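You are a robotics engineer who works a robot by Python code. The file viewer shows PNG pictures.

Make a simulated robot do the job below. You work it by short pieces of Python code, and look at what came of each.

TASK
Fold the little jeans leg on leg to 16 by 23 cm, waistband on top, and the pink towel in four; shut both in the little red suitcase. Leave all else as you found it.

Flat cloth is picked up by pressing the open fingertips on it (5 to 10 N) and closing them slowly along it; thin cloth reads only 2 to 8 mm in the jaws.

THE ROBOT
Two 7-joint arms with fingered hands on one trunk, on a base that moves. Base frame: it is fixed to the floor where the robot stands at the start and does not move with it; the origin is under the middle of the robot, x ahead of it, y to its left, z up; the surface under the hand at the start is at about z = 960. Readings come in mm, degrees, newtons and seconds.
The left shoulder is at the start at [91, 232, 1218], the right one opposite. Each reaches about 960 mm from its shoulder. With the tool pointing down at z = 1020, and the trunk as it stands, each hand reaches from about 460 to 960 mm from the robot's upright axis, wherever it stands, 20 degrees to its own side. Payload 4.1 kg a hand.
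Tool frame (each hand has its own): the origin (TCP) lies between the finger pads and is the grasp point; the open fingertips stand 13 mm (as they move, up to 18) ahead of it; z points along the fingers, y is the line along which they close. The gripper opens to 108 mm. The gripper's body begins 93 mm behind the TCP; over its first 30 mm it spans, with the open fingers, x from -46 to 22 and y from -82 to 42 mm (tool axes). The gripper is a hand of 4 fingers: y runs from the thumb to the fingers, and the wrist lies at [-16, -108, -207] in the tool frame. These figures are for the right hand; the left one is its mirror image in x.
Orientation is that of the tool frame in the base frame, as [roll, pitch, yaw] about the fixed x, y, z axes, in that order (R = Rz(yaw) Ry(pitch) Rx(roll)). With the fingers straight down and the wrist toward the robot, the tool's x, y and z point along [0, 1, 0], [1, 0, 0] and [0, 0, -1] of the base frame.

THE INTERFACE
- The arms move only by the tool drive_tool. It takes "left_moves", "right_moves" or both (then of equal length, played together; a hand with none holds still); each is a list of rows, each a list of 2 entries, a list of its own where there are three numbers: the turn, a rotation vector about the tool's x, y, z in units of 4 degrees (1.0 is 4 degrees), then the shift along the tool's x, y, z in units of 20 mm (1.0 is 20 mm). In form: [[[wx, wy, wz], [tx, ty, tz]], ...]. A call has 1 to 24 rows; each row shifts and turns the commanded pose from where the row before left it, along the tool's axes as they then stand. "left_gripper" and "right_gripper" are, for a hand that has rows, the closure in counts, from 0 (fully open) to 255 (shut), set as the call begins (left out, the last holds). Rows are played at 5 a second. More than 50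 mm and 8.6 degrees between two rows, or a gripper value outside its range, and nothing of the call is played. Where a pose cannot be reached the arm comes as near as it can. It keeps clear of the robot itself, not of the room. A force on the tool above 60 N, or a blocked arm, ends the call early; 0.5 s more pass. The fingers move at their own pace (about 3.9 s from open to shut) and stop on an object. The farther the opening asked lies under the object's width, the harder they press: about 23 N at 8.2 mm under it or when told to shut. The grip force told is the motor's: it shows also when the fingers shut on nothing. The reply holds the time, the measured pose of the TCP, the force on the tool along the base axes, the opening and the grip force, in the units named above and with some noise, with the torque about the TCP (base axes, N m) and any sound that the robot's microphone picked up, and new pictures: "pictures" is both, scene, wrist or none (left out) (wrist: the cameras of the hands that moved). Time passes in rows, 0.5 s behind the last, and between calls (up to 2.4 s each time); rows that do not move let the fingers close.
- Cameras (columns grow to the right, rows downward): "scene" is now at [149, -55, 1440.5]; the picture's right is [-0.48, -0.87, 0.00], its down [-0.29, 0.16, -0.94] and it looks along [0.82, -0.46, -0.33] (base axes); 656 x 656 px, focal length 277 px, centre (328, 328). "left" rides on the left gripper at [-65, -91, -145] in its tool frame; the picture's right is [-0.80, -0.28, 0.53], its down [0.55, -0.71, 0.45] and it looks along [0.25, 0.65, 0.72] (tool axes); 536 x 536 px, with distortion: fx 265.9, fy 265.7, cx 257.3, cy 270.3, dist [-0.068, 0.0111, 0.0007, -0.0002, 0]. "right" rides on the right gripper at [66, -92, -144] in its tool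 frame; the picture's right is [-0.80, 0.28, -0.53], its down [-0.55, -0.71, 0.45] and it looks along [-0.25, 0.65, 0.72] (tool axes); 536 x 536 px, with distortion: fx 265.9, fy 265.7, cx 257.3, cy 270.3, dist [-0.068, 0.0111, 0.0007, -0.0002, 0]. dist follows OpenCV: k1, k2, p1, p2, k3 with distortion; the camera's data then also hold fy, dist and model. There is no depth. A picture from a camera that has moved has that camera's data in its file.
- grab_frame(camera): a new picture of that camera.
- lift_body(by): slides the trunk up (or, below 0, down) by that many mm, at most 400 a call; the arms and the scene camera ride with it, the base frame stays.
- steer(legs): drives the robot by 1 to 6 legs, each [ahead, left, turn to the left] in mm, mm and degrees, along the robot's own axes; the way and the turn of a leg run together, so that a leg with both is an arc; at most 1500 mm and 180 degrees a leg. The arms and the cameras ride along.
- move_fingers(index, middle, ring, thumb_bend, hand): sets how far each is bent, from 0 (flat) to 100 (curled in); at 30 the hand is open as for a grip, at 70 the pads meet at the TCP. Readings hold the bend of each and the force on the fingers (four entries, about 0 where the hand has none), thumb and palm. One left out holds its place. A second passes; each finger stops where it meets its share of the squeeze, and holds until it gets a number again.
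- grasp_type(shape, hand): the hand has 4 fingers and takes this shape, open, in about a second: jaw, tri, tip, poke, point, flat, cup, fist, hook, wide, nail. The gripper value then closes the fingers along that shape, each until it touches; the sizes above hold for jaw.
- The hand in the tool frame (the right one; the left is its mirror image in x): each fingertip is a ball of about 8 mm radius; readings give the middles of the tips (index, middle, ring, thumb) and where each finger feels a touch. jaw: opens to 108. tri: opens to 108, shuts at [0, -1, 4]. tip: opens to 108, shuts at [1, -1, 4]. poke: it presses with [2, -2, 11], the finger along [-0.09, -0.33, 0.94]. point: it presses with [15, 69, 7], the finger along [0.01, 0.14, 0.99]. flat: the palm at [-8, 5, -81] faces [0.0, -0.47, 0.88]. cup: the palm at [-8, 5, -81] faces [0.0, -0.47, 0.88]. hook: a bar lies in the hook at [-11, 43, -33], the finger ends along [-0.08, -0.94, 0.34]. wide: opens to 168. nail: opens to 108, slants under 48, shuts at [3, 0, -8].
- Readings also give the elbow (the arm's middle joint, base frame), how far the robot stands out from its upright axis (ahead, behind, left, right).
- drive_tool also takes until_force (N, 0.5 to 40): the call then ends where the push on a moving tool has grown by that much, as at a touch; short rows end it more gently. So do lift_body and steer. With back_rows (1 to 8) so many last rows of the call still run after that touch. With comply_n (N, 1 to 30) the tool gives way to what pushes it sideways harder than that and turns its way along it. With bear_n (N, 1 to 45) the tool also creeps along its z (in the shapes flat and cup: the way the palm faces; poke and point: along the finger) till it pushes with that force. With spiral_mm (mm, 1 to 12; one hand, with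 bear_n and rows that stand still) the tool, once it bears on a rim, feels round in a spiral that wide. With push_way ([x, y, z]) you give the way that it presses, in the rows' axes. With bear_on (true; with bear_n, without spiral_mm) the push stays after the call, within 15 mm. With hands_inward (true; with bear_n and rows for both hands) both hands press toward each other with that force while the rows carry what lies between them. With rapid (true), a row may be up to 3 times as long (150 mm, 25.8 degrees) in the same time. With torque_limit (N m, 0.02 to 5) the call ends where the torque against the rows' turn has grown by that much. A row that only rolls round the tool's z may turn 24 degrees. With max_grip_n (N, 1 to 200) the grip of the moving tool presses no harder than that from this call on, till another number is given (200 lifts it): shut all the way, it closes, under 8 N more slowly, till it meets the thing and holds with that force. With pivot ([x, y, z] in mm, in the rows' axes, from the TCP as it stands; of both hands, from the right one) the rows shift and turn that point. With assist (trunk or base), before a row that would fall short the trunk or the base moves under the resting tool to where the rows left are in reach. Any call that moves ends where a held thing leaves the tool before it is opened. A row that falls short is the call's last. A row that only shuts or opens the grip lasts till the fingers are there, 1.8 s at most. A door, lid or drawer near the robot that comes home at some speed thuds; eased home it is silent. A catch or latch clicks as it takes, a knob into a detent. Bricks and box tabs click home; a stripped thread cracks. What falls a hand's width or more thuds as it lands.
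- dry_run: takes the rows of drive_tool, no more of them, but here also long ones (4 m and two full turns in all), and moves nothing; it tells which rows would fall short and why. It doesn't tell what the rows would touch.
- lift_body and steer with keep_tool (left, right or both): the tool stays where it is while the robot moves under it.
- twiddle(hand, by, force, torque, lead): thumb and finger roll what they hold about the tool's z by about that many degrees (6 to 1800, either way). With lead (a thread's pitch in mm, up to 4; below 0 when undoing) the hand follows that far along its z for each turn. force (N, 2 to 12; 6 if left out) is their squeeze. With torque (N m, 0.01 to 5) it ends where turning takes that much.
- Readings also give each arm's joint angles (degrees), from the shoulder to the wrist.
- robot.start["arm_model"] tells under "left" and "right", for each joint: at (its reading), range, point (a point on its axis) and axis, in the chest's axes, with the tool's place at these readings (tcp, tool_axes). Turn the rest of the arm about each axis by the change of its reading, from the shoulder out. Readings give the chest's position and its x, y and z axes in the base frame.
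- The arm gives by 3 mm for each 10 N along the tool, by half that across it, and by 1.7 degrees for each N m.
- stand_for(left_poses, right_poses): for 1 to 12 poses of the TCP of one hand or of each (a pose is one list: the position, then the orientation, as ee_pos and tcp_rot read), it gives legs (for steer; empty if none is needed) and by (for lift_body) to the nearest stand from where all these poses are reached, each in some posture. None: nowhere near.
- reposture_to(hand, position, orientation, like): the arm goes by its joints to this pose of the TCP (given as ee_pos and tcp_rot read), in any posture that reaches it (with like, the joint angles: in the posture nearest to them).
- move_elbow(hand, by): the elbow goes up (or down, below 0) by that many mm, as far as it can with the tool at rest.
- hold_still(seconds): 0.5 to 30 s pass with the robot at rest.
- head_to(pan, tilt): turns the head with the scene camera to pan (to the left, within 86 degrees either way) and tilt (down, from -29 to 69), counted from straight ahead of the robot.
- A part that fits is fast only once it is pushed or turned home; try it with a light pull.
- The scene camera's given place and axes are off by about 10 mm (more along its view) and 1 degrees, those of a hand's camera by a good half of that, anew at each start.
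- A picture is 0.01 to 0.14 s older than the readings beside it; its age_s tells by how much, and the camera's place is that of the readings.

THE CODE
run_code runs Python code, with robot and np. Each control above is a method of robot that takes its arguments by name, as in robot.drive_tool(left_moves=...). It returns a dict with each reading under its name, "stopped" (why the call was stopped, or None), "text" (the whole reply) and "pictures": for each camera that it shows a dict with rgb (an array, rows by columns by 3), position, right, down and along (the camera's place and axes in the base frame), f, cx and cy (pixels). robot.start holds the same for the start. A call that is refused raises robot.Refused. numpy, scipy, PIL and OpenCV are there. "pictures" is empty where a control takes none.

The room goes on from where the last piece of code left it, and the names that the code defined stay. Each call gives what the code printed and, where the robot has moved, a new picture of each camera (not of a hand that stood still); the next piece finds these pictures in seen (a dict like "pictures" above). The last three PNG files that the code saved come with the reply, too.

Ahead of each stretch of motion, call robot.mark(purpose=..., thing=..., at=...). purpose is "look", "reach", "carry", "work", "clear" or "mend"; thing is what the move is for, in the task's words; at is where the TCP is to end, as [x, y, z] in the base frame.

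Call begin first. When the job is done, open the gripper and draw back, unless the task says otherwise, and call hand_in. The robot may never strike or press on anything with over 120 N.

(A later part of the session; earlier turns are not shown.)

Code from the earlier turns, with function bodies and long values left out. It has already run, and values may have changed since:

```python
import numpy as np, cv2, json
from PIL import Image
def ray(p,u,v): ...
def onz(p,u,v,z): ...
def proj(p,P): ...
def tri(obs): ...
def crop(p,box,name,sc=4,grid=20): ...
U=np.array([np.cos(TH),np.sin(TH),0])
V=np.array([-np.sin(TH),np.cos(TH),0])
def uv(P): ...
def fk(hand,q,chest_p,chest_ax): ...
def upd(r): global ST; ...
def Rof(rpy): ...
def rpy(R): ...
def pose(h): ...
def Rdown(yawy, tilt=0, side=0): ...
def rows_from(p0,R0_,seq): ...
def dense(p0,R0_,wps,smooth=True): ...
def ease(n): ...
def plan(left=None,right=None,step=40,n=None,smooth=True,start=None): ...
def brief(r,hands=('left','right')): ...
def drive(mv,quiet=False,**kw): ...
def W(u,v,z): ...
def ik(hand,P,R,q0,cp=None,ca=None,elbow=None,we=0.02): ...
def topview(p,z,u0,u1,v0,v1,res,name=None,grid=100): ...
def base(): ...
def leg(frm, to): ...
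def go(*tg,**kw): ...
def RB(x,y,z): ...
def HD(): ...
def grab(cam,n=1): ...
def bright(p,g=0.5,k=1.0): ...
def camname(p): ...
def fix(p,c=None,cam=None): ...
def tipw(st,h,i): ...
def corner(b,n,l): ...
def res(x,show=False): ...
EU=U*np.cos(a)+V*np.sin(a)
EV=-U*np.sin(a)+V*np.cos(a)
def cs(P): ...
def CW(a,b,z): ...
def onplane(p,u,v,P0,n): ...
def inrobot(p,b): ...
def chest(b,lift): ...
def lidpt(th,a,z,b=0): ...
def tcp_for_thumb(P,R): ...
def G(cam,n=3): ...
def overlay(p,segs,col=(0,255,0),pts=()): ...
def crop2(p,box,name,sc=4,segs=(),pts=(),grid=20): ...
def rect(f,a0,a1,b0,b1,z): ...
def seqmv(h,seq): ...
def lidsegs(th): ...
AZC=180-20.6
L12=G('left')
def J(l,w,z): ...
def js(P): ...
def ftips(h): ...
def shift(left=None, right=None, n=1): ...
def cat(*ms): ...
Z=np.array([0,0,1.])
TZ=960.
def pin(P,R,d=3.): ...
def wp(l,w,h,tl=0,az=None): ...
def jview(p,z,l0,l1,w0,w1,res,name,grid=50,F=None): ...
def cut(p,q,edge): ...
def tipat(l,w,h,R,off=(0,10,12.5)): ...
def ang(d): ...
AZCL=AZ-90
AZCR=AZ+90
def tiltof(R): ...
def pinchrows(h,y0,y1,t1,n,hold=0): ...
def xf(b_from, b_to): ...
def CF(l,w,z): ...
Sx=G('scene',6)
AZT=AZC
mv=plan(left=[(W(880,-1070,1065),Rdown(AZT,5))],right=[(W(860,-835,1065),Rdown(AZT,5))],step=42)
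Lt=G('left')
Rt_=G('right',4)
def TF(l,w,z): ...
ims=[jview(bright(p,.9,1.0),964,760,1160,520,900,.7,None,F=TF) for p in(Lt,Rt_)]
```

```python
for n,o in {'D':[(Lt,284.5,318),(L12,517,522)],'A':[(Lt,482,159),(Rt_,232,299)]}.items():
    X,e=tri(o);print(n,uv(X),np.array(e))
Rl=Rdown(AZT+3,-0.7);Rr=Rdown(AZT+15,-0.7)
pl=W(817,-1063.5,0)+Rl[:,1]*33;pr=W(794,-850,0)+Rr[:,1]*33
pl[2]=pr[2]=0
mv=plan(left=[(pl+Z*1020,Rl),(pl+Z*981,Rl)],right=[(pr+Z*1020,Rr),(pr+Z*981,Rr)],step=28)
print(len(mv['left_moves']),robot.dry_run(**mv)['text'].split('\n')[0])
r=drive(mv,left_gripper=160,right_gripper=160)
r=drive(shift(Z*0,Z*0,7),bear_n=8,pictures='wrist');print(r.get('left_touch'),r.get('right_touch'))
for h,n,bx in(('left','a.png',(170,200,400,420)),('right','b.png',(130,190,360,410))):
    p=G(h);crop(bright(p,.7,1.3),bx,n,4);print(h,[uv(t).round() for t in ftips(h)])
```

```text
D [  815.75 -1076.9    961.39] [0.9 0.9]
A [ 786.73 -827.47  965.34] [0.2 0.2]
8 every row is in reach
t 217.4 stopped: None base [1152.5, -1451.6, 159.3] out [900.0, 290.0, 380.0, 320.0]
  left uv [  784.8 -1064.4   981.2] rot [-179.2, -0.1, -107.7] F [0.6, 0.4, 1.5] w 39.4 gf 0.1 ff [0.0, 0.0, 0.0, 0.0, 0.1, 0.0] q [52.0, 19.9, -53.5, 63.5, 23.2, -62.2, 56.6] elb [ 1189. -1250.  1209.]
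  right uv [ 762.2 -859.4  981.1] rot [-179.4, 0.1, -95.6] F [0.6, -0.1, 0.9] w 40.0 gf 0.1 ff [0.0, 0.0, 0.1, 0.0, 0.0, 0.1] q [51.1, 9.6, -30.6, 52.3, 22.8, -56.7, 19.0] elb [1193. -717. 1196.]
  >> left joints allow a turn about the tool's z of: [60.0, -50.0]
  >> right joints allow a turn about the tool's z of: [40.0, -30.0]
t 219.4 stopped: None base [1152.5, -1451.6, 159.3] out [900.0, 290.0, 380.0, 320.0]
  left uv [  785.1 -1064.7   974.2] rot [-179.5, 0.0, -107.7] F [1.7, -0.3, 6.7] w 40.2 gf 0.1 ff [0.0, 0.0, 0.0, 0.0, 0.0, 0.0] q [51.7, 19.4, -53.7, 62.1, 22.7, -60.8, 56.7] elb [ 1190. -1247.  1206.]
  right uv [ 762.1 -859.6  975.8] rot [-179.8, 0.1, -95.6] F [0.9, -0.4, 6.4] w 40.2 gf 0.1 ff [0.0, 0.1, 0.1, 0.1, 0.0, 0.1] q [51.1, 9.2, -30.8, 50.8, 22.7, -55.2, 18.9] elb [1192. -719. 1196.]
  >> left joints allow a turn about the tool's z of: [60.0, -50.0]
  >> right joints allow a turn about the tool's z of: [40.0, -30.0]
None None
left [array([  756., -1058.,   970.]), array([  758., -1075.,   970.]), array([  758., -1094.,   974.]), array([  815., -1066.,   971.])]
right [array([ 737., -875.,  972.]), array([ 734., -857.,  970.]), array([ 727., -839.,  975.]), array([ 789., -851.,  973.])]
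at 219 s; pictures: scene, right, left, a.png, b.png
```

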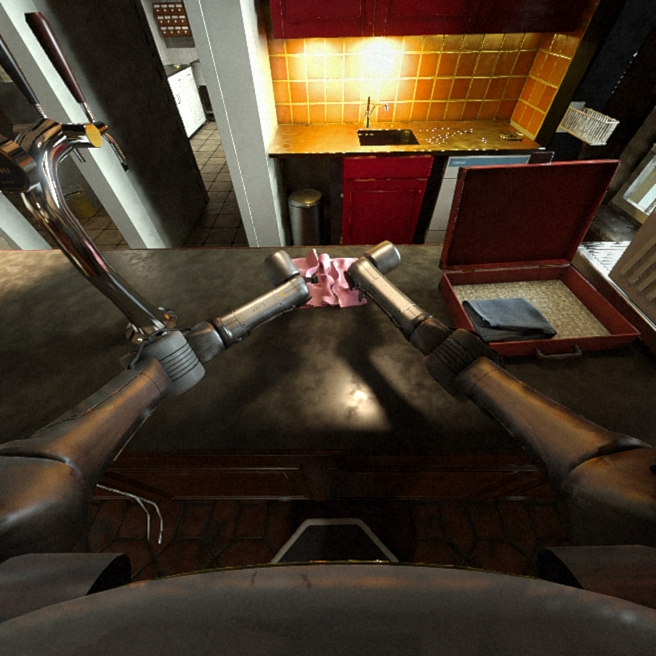

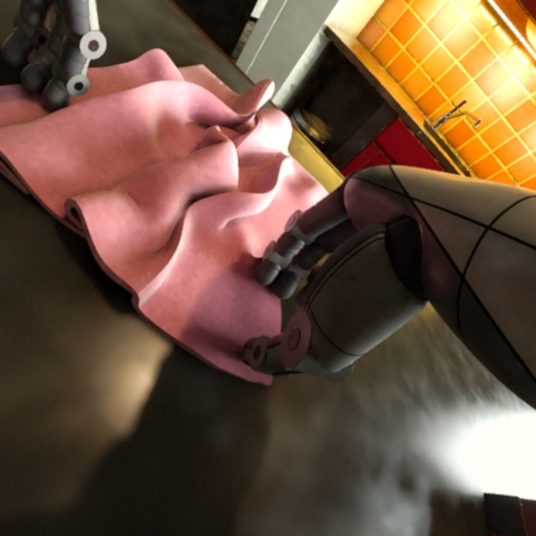

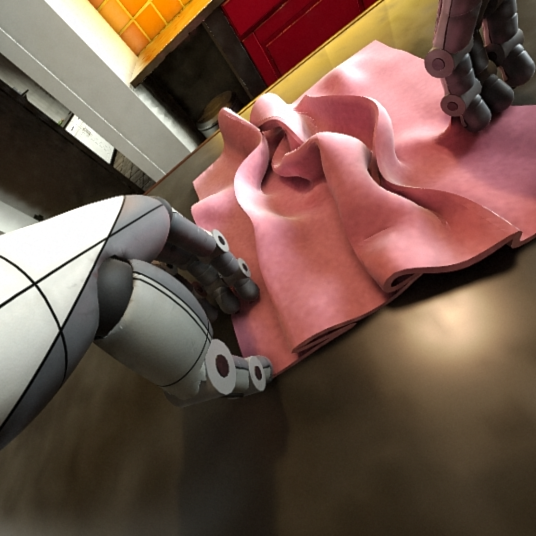

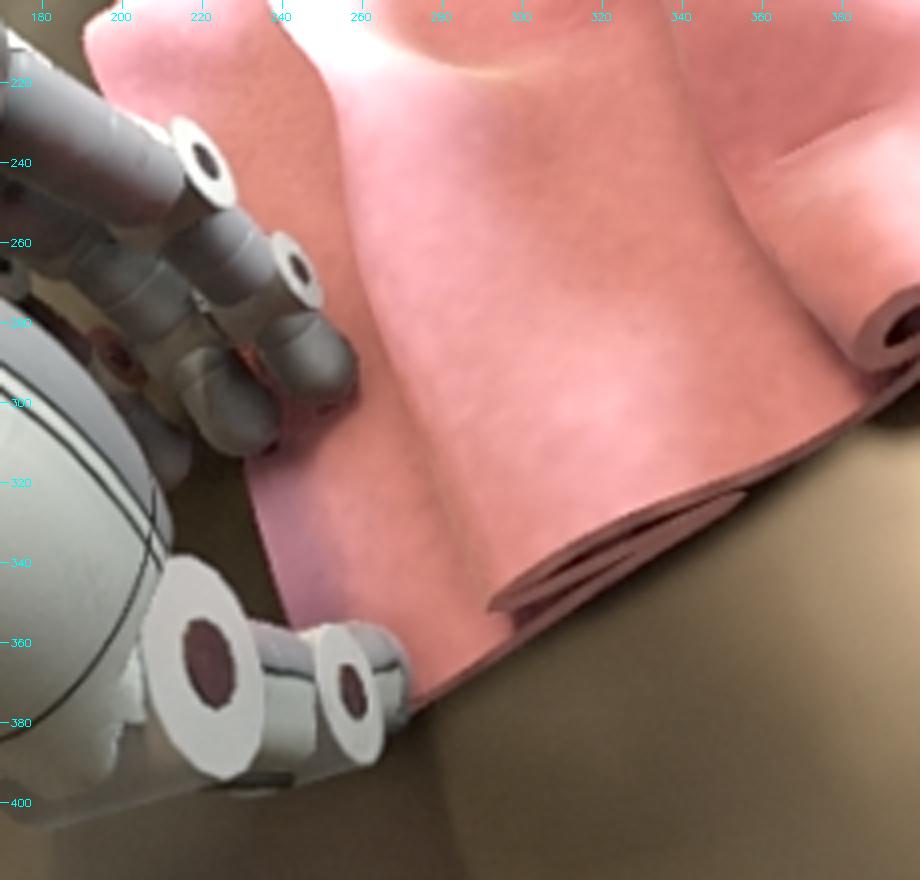

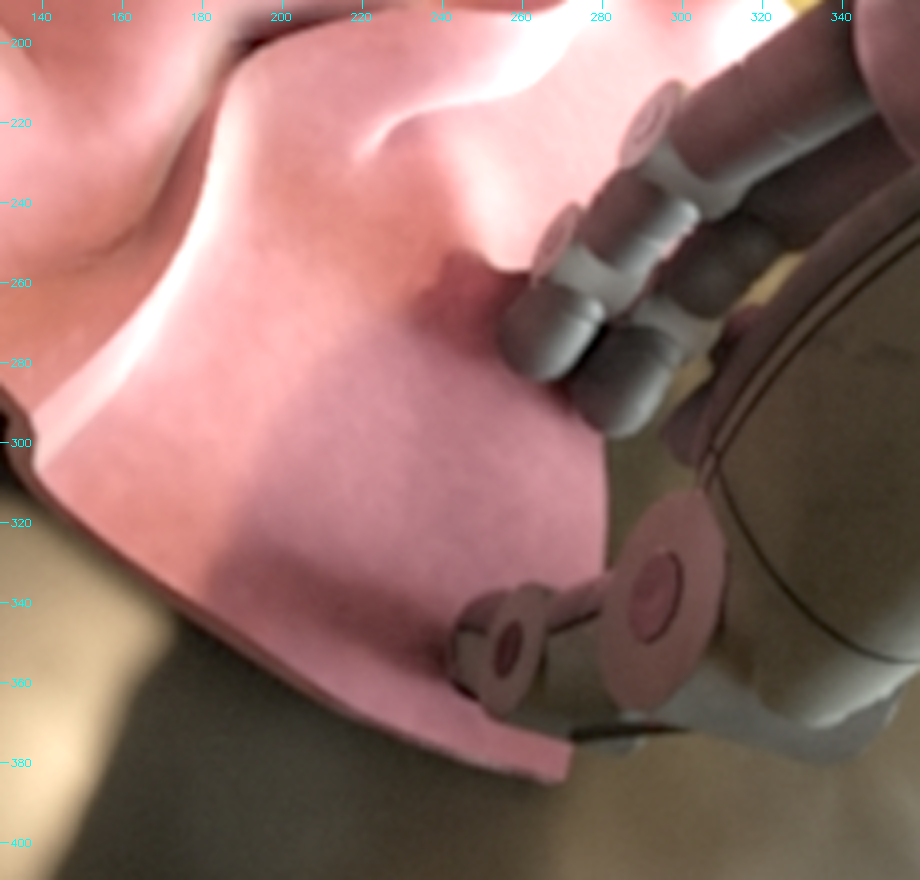

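```python
robot.mark(purpose="work",thing="spread the pink towel",at=list(W(1130,-740,985)))
r=drive(shift(Z*0,Z*0,11),bear_n=8,left_gripper=255,right_gripper=255,pictures='wrist')
ims=[]
for h,n,bx in(('left','a.png',(170,200,400,420)),('right','b.png',(130,190,360,410))):
    p=G(h);crop(bright(p,.7,1.3),bx,n,3);ims.append(np.array(Image.open(n)))
Image.fromarray(np.hstack(ims)).save('a.png')
r=drive(shift(Z*45+U*15-V*10,Z*45+U*25+V*15,5),pictures='both')
ims=[]
for h,n,bx in(('left','b.png',(170,200,400,420)),('right','b.png',(130,190,360,410))):
    p=G(h);crop(bright(p,.7,1.3),bx,n,3);ims.append(np.array(Image.open(n)))
Image.fromarray(np.hstack(ims)).save('b.png')
```

```text
t 224.5 stopped: None base [1152.5, -1451.6, 159.3] out [880.0, 290.0, 380.0, 320.0]
  left uv [  784.8 -1064.4   975.3] rot [-179.4, 0.0, -107.7] F [0.2, 0.2, 7.4] w 0.0 gf 23.2 ff [0.0, 0.1, 0.0, 0.0, 0.0, 0.1] q [51.9, 19.3, -53.5, 62.0, 22.8, -60.9, 56.5] elb [ 1190. -1246.  1207.]
  right uv [ 762.2 -859.8  975.6] rot [-179.6, 0.1, -95.6] F [0.5, -0.1, 8.1] w 0.0 gf 23.0 ff [0.0, 0.1, 0.0, 0.0, 0.1, 0.0] q [51.3, 9.1, -30.7, 50.5, 22.9, -55.2, 18.7] elb [1192. -721. 1196.]
  >> left joints allow a turn about the tool's z of: [60.0, -50.0]
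  >> right joints allow a turn about the tool's z of: [40.0, -30.0]
t 226.2 stopped: None base [1152.5, -1451.6, 159.3] out [850.0, 290.0, 410.0, 350.0]
  left uv [  800.  -1074.8  1017.3] rot [-179.3, -0.1, -107.7] F [0.6, 0.1, 0.0] w 0.0 gf 23.2 ff [0.0, 0.0, 0.0, 0.1, 0.1, 0.0] q [50.7, 23.7, -50.8, 73.5, 23.5, -68.9, 56.5] elb [ 1194. -1277.  1210.]
  right uv [ 787.8 -844.  1017.1] rot [-179.4, 0.1, -95.6] F [-0.2, -0.3, -0.4] w 0.0 gf 22.8 ff [0.0, 0.1, 0.0, 0.0, 0.1, 0.0] q [46.6, 13.0, -28.4, 67.4, 21.6, -66.5, 20.2] elb [1209. -687. 1177.]
  >> left joints allow a turn about the tool's z of: [80.0, -70.0]
  >> right joints allow a turn about the tool's z of: [50.0, -60.0]
at 228 s; pictures: scene, right, left, a.png, b.png
```

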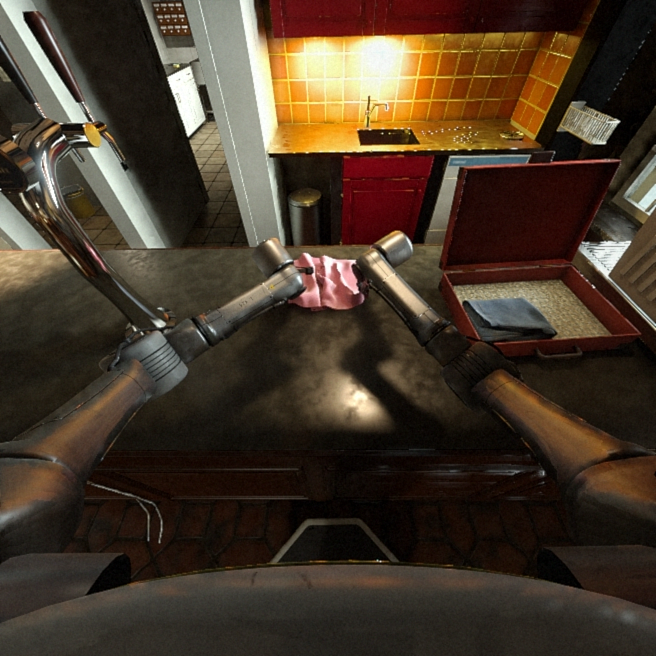

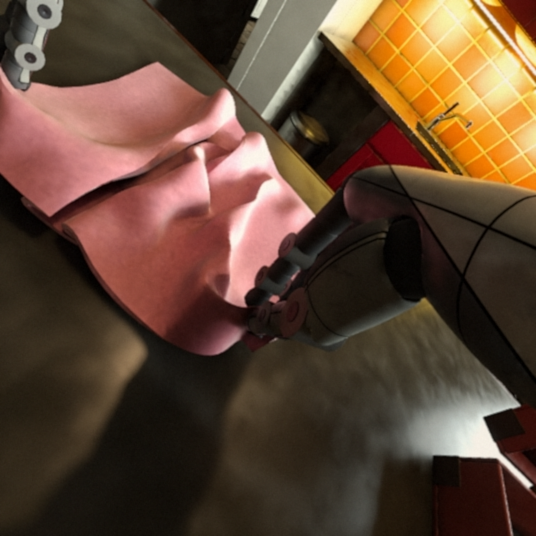

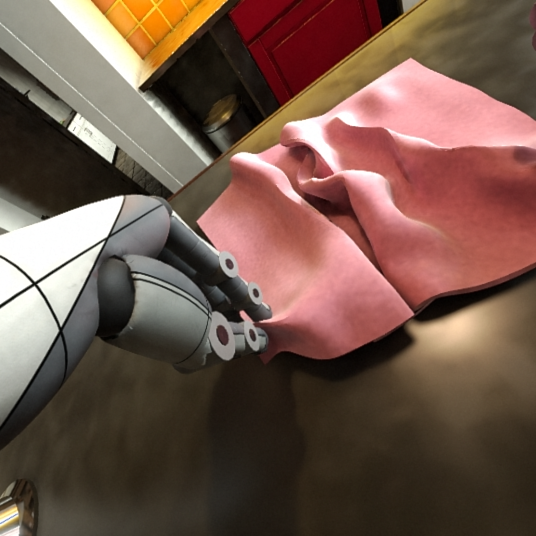

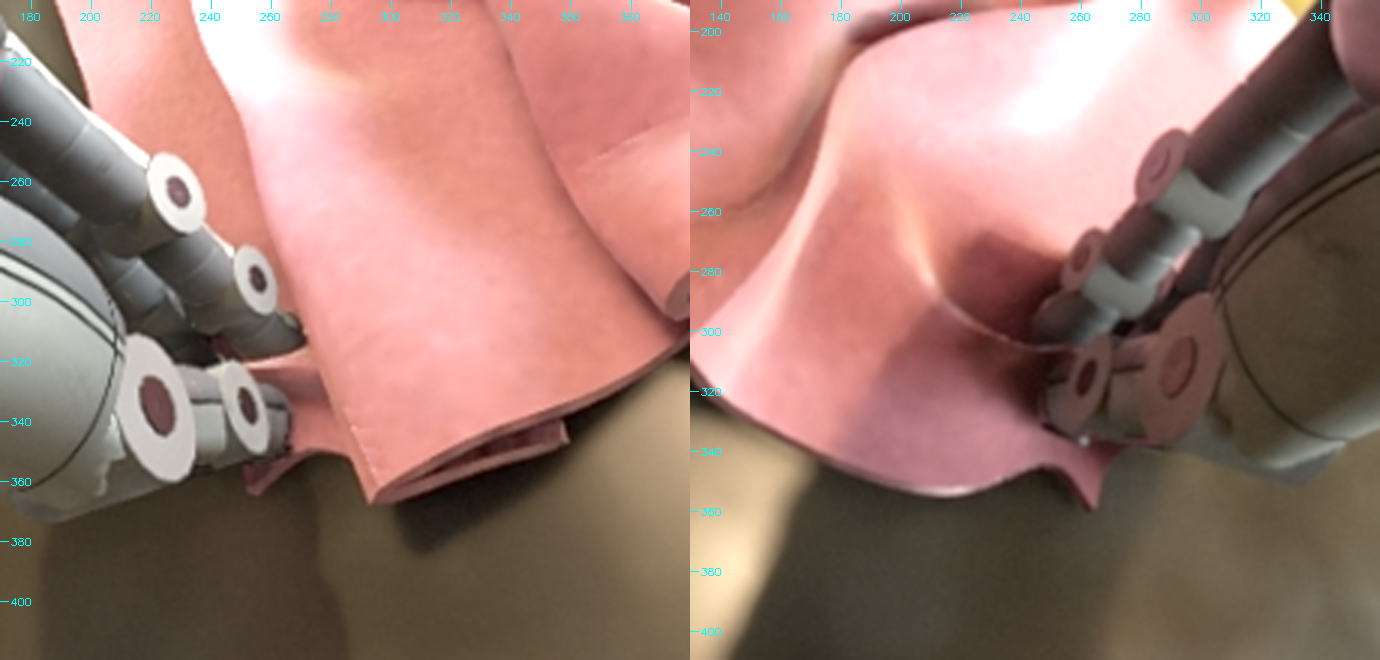

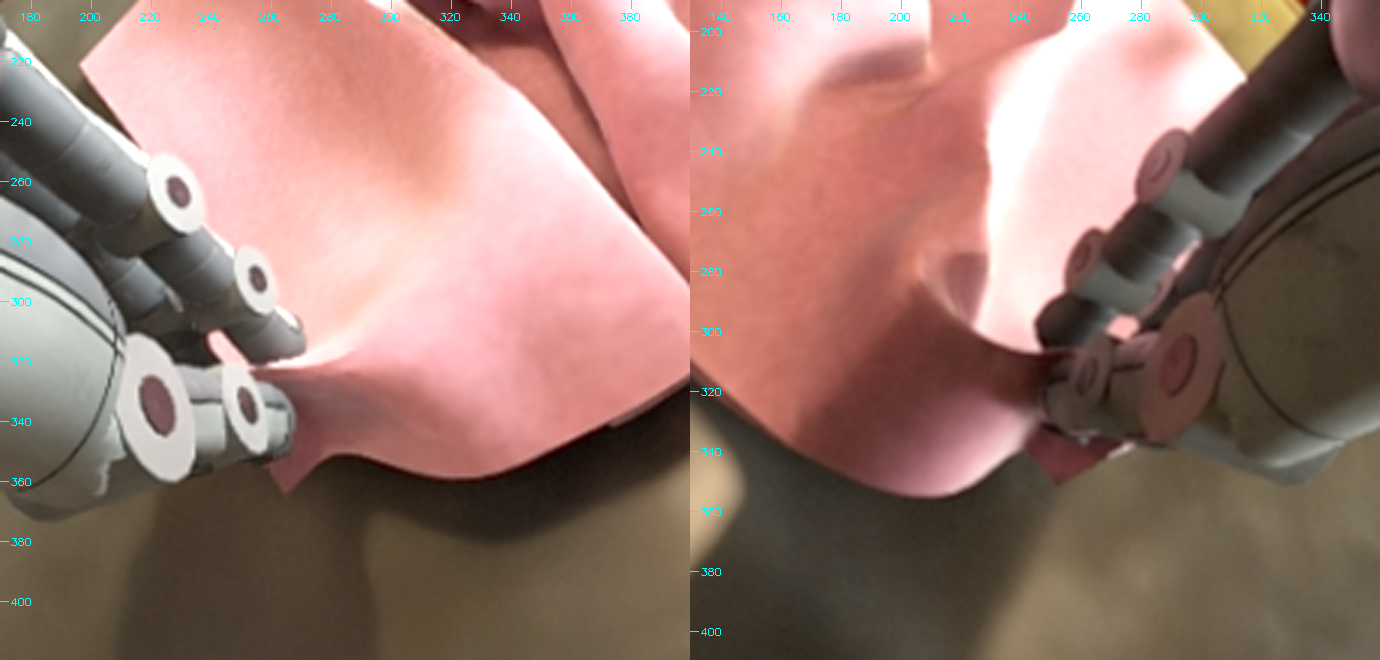

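```python
def tw(u,v,h,tl=0,yaw=0):
    R=Rdown(AZT+yaw,tl);return (pin(W(u,v,TZ+h),R),R)
mv=plan(left=[tw(835,-1115,150,8),tw(850,-1138,275,15)],right=[tw(830,-805,150,8,8),tw(850,-782,275,15,2)],n=13)
print(robot.dry_run(**mv)['text'].split('\n')[0])
r=drive(mv,pictures='both')
Sx=G('scene',3);crop(bright(Sx,.8,1.3),(230,190,430,330),'c.png',6)
```

```text
every row is in reach
t 233.3 stopped: None base [1152.5, -1451.6, 159.3] out [780.0, 290.0, 510.0, 400.0]
  left uv [  850.7 -1139.2  1237.6] rot [165.3, 0.2, -110.4] F [0.8, 1.4, -1.3] w 0.0 gf 23.5 ff [0.0, 0.0, 0.0, 0.0, 0.0, 0.1] q [50.2, 41.5, -40.1, 109.9, 23.9, -84.0, 57.4] elb [ 1213. -1386.  1262.]
  right uv [ 851.2 -781.9 1238.1] rot [164.9, 0.0, -108.7] F [1.4, 0.4, -2.1] w 0.0 gf 23.0 ff [0.0, 0.0, 0.0, 0.0, 0.0, 0.0] q [43.3, 20.3, -19.8, 106.9, 10.6, -91.6, 33.3] elb [1221. -631. 1176.]
  >> left joints allow a turn about the tool's z of: [220.0, -50.0]
  >> right joints allow a turn about the tool's z of: [100.0, -220.0]
at 234 s; pictures: scene, right, left, c.png
```

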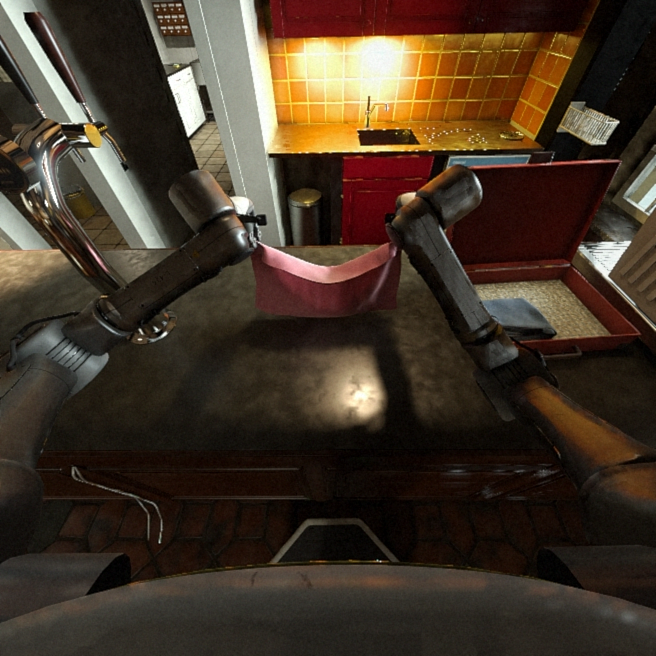

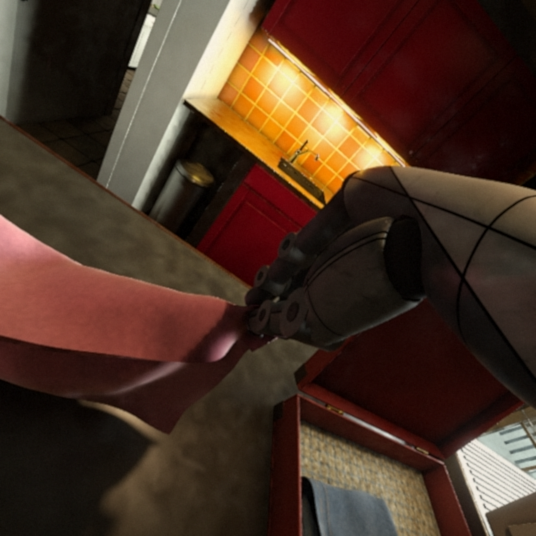

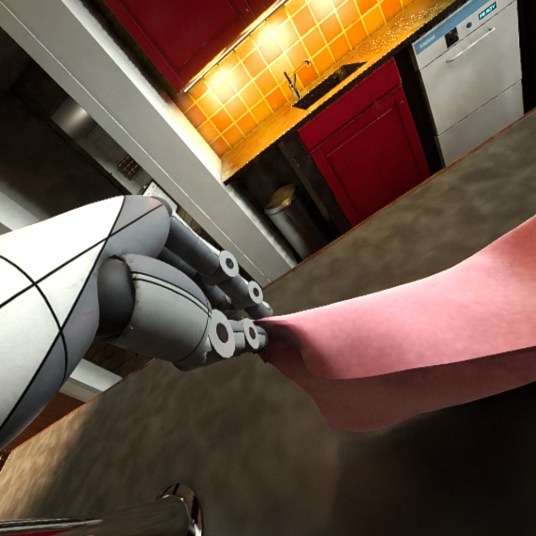

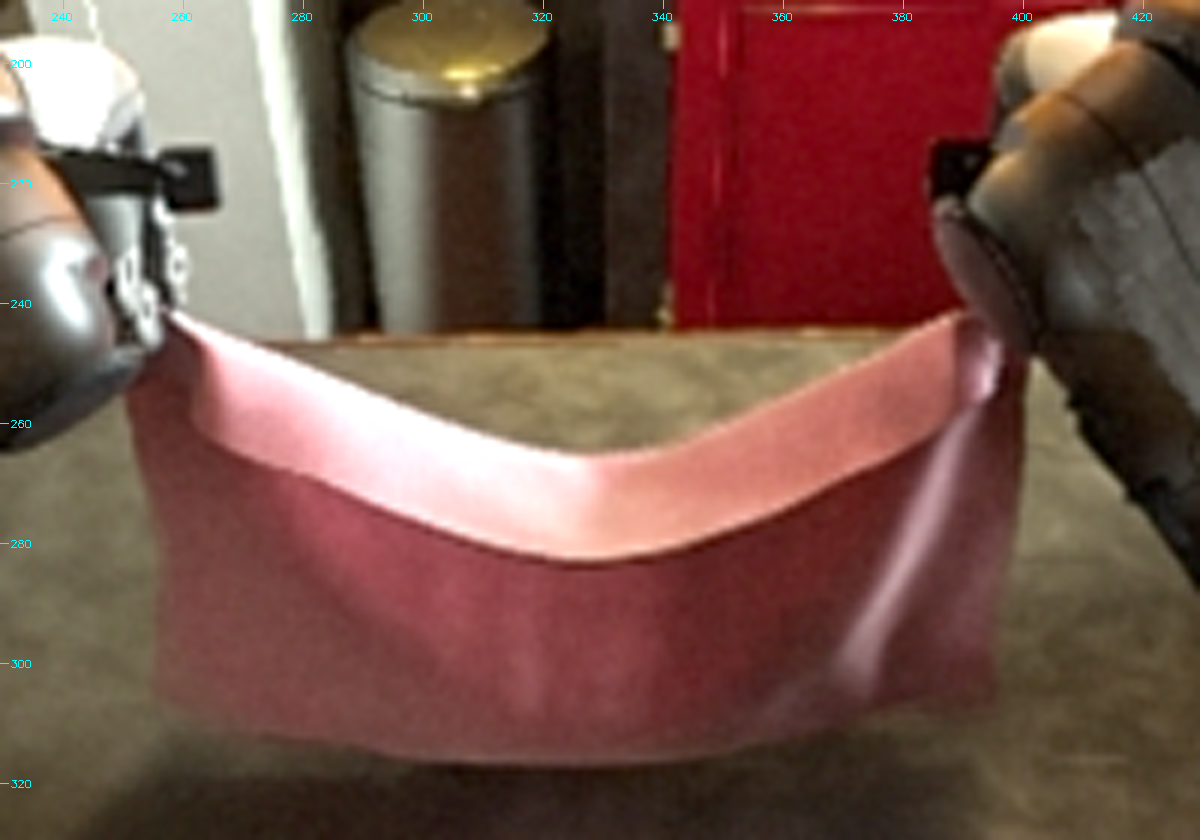

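```python
ridge=[(257,241),(280,251),(305,261),(328,265),(350,260),(375,249),(391,241)]
P=np.array([uv(onplane(Sx,*q,W(845,0,0),U)) for q in ridge]);print(P.round(),np.linalg.norm(np.diff(P,axis=0),axis=1).sum(),np.linalg.norm(P[0]-P[-1]))
print([uv(onplane(Sx,*q,W(845,0,0),U)).round() for q in[(255,305),(395,305),(328,317)]])
mv=plan(left=[tw(850,-1155,278,15)],right=[tw(850,-765,278,15,0)],n=3)
r=drive(mv,pictures='both')
Sx=G('scene',3);crop(bright(Sx,.8,1.3),(230,190,430,330),'c.png',6)
```

```text
[[  845. -1129.  1231.]
 [  845. -1076.  1200.]
 [  845. -1014.  1167.]
 [  845.  -953.  1153.]
 [  845.  -894.  1168.]
 [  845.  -831.  1200.]
 [  845.  -794.  1223.]] 369.9194397887429 335.9146653990029
[array([  845., -1184.,  1005.]), array([ 845., -745.,  993.]), array([ 845., -957.,  943.])]
t 237.8 stopped: None base [1152.5, -1451.6, 159.3] out [780.0, 290.0, 530.0, 400.0]
  left uv [  850.8 -1154.5  1241.2] rot [164.9, 0.2, -110.5] F [1.6, 1.3, 0.7] w 0.0 gf 23.0 ff [0.1, 0.0, 0.1, 0.0, 0.0, 0.0] q [49.7, 43.7, -39.7, 110.5, 24.9, -82.7, 57.3] elb [ 1219. -1399.  1268.]
  right uv [ 850.  -764.4 1240.8] rot [165.1, -0.1, -110.6] F [1.3, -0.3, -0.7] w 0.0 gf 23.3 ff [0.0, 0.0, 0.1, 0.0, 0.1, 0.0] q [43.1, 21.2, -18.6, 106.8, 10.4, -92.3, 33.6] elb [1222. -624. 1178.]
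  >> left joints allow a turn about the tool's z of: [220.0, -50.0]
  >> right joints allow a turn about the tool's z of: [110.0, -220.0]
at 239 s; pictures: scene, right, left, c.png
```

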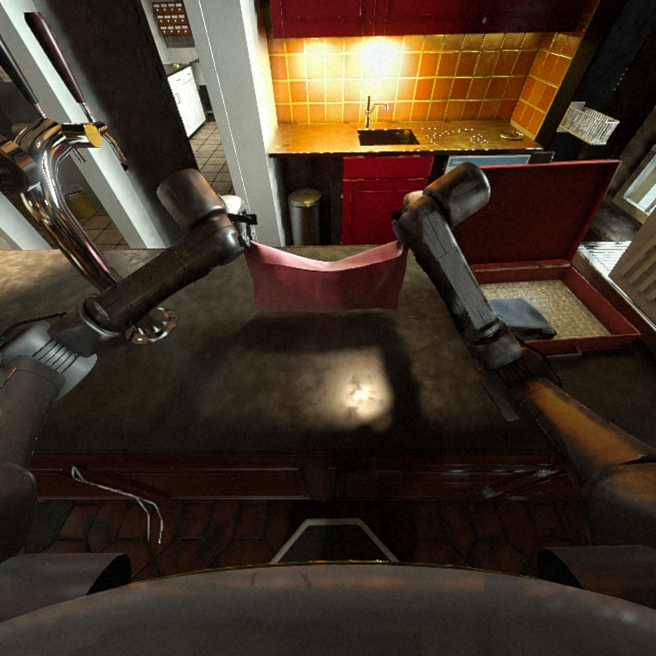

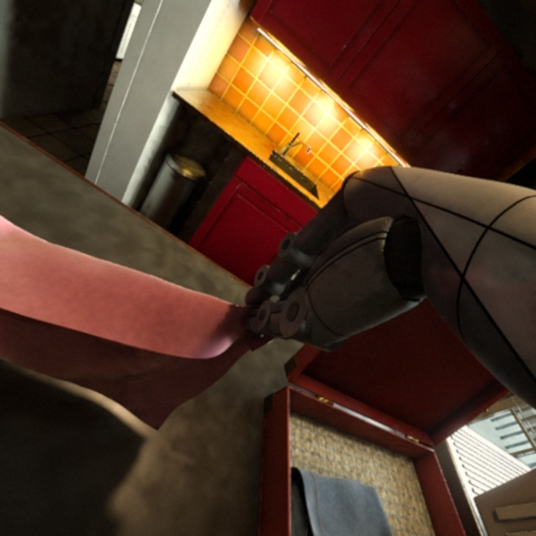

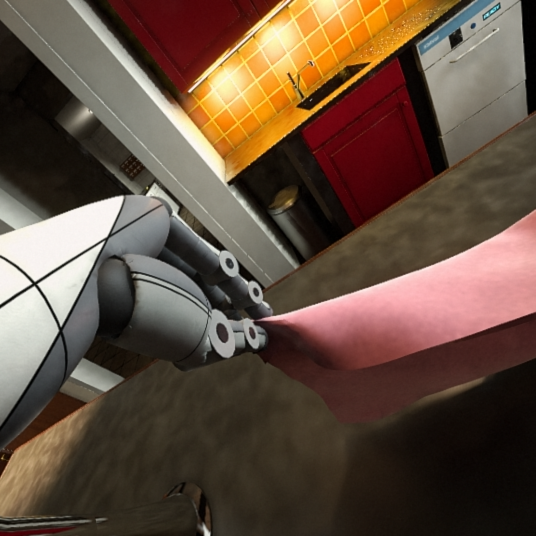

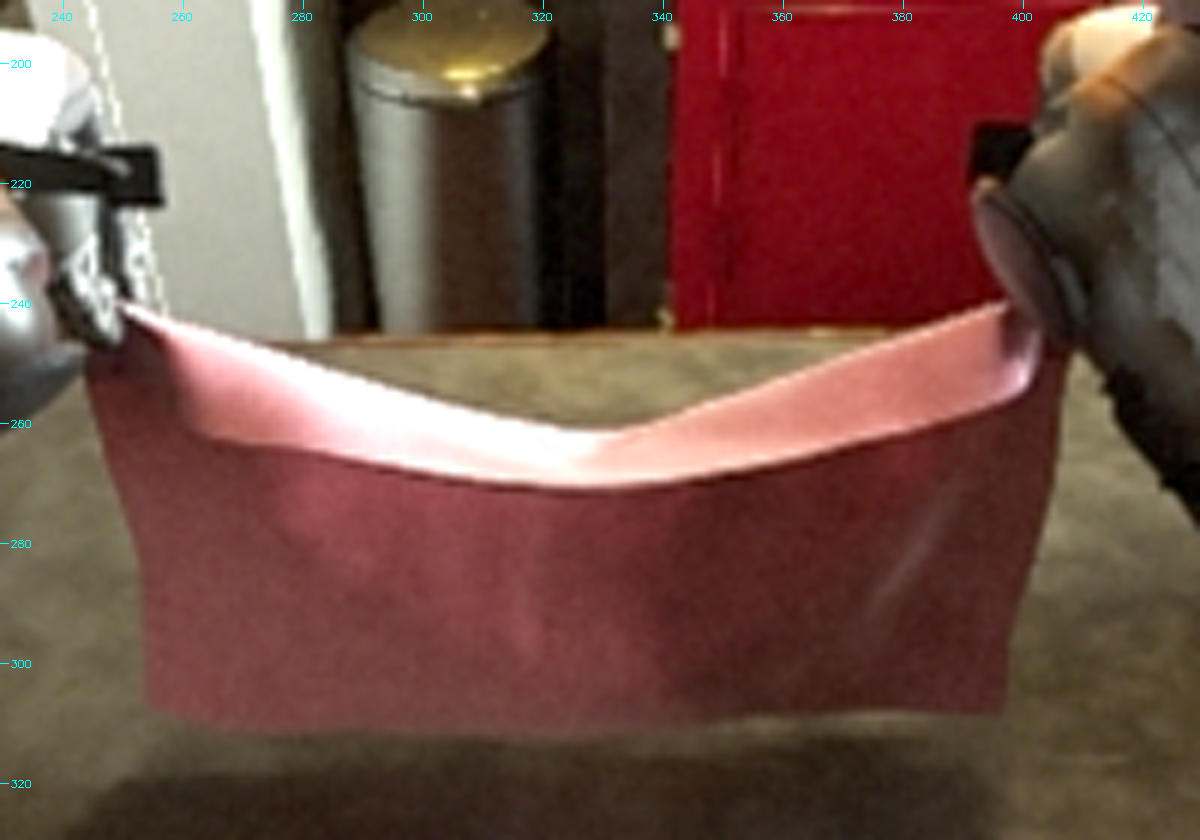

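```python
import inspect
print(base())
for h in ('left','right'):
    P,R=pose(h); print(h,uv(P),P[2]); print(R)
from PIL import Image
ps=G('scene',4)
Image.fromarray(ps['rgb'].astype(np.uint8)).resize((1312,1312),Image.LANCZOS).save('s.png')
pl=G('left',3); pr=G('right',3)
Image.fromarray(np.hstack([pl['rgb'],pr['rgb']]).astype(np.uint8)).save('w.png')
```

```text
[1589.54 -953.29  179.9 ]
left [  850.79 -1154.47  1241.2 ] 1241.2
[[-0.35 -0.9  -0.24]
 [-0.94  0.34  0.09]
 [-0.    0.26 -0.97]]
right [ 850.   -764.41 1240.8 ] 1240.8
[[-0.35 -0.9  -0.24]
 [-0.94  0.34  0.09]
 [ 0.    0.26 -0.97]]
at 239 s; pictures: s.png, w.png
```

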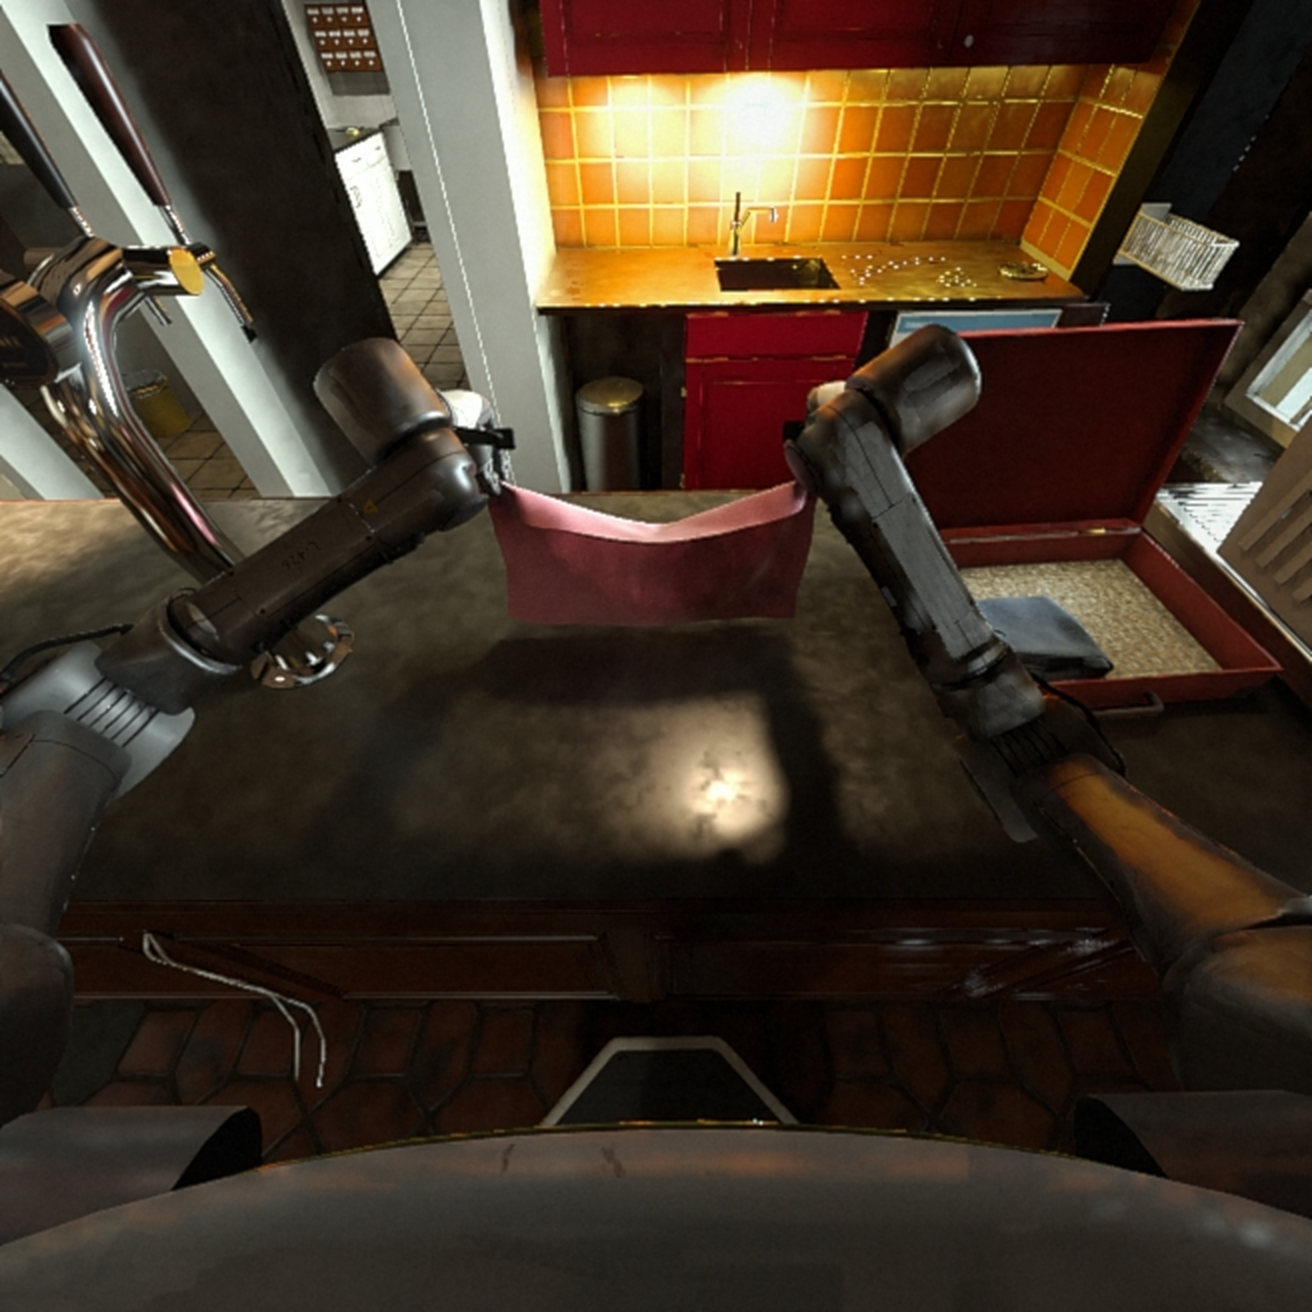

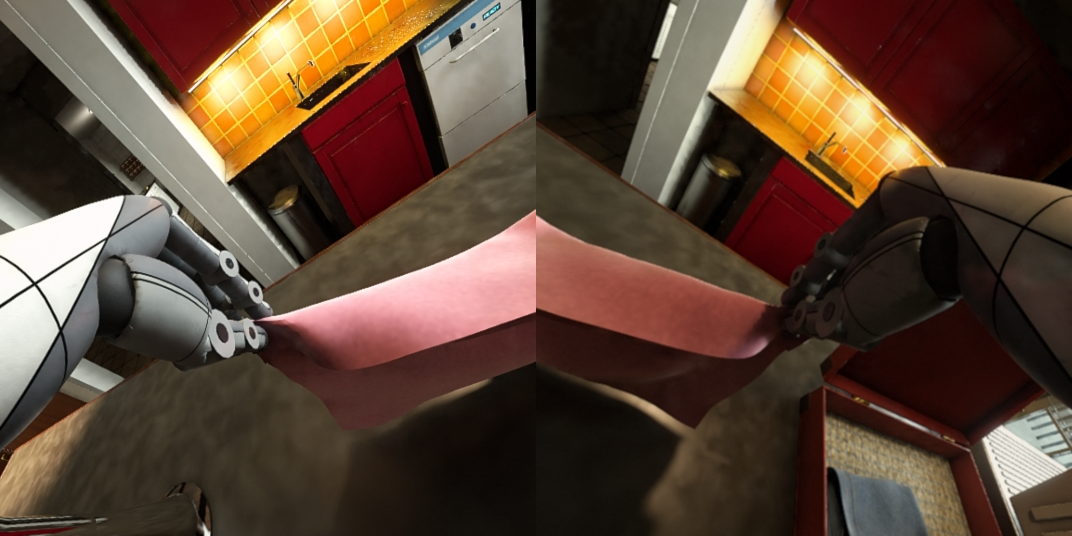

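```python
def up(p,box,s,g=0.6):
    im=p['rgb'].astype(float)/255
    im=(im**g*255).astype(np.uint8)
    x0,y0,x1,y1=box
    I=Image.fromarray(im[y0:y1,x0:x1]).resize(((x1-x0)*s,(y1-y0)*s),Image.BICUBIC)
    return I
up(ps,(225,225,425,335),7).save('a.png')
up(pl,(240,190,536,460),4).save('b.png')
up(pr,(0,190,296,460),4).save('c.png')
```

```text
at 239 s; pictures: a.png, b.png, c.png
```

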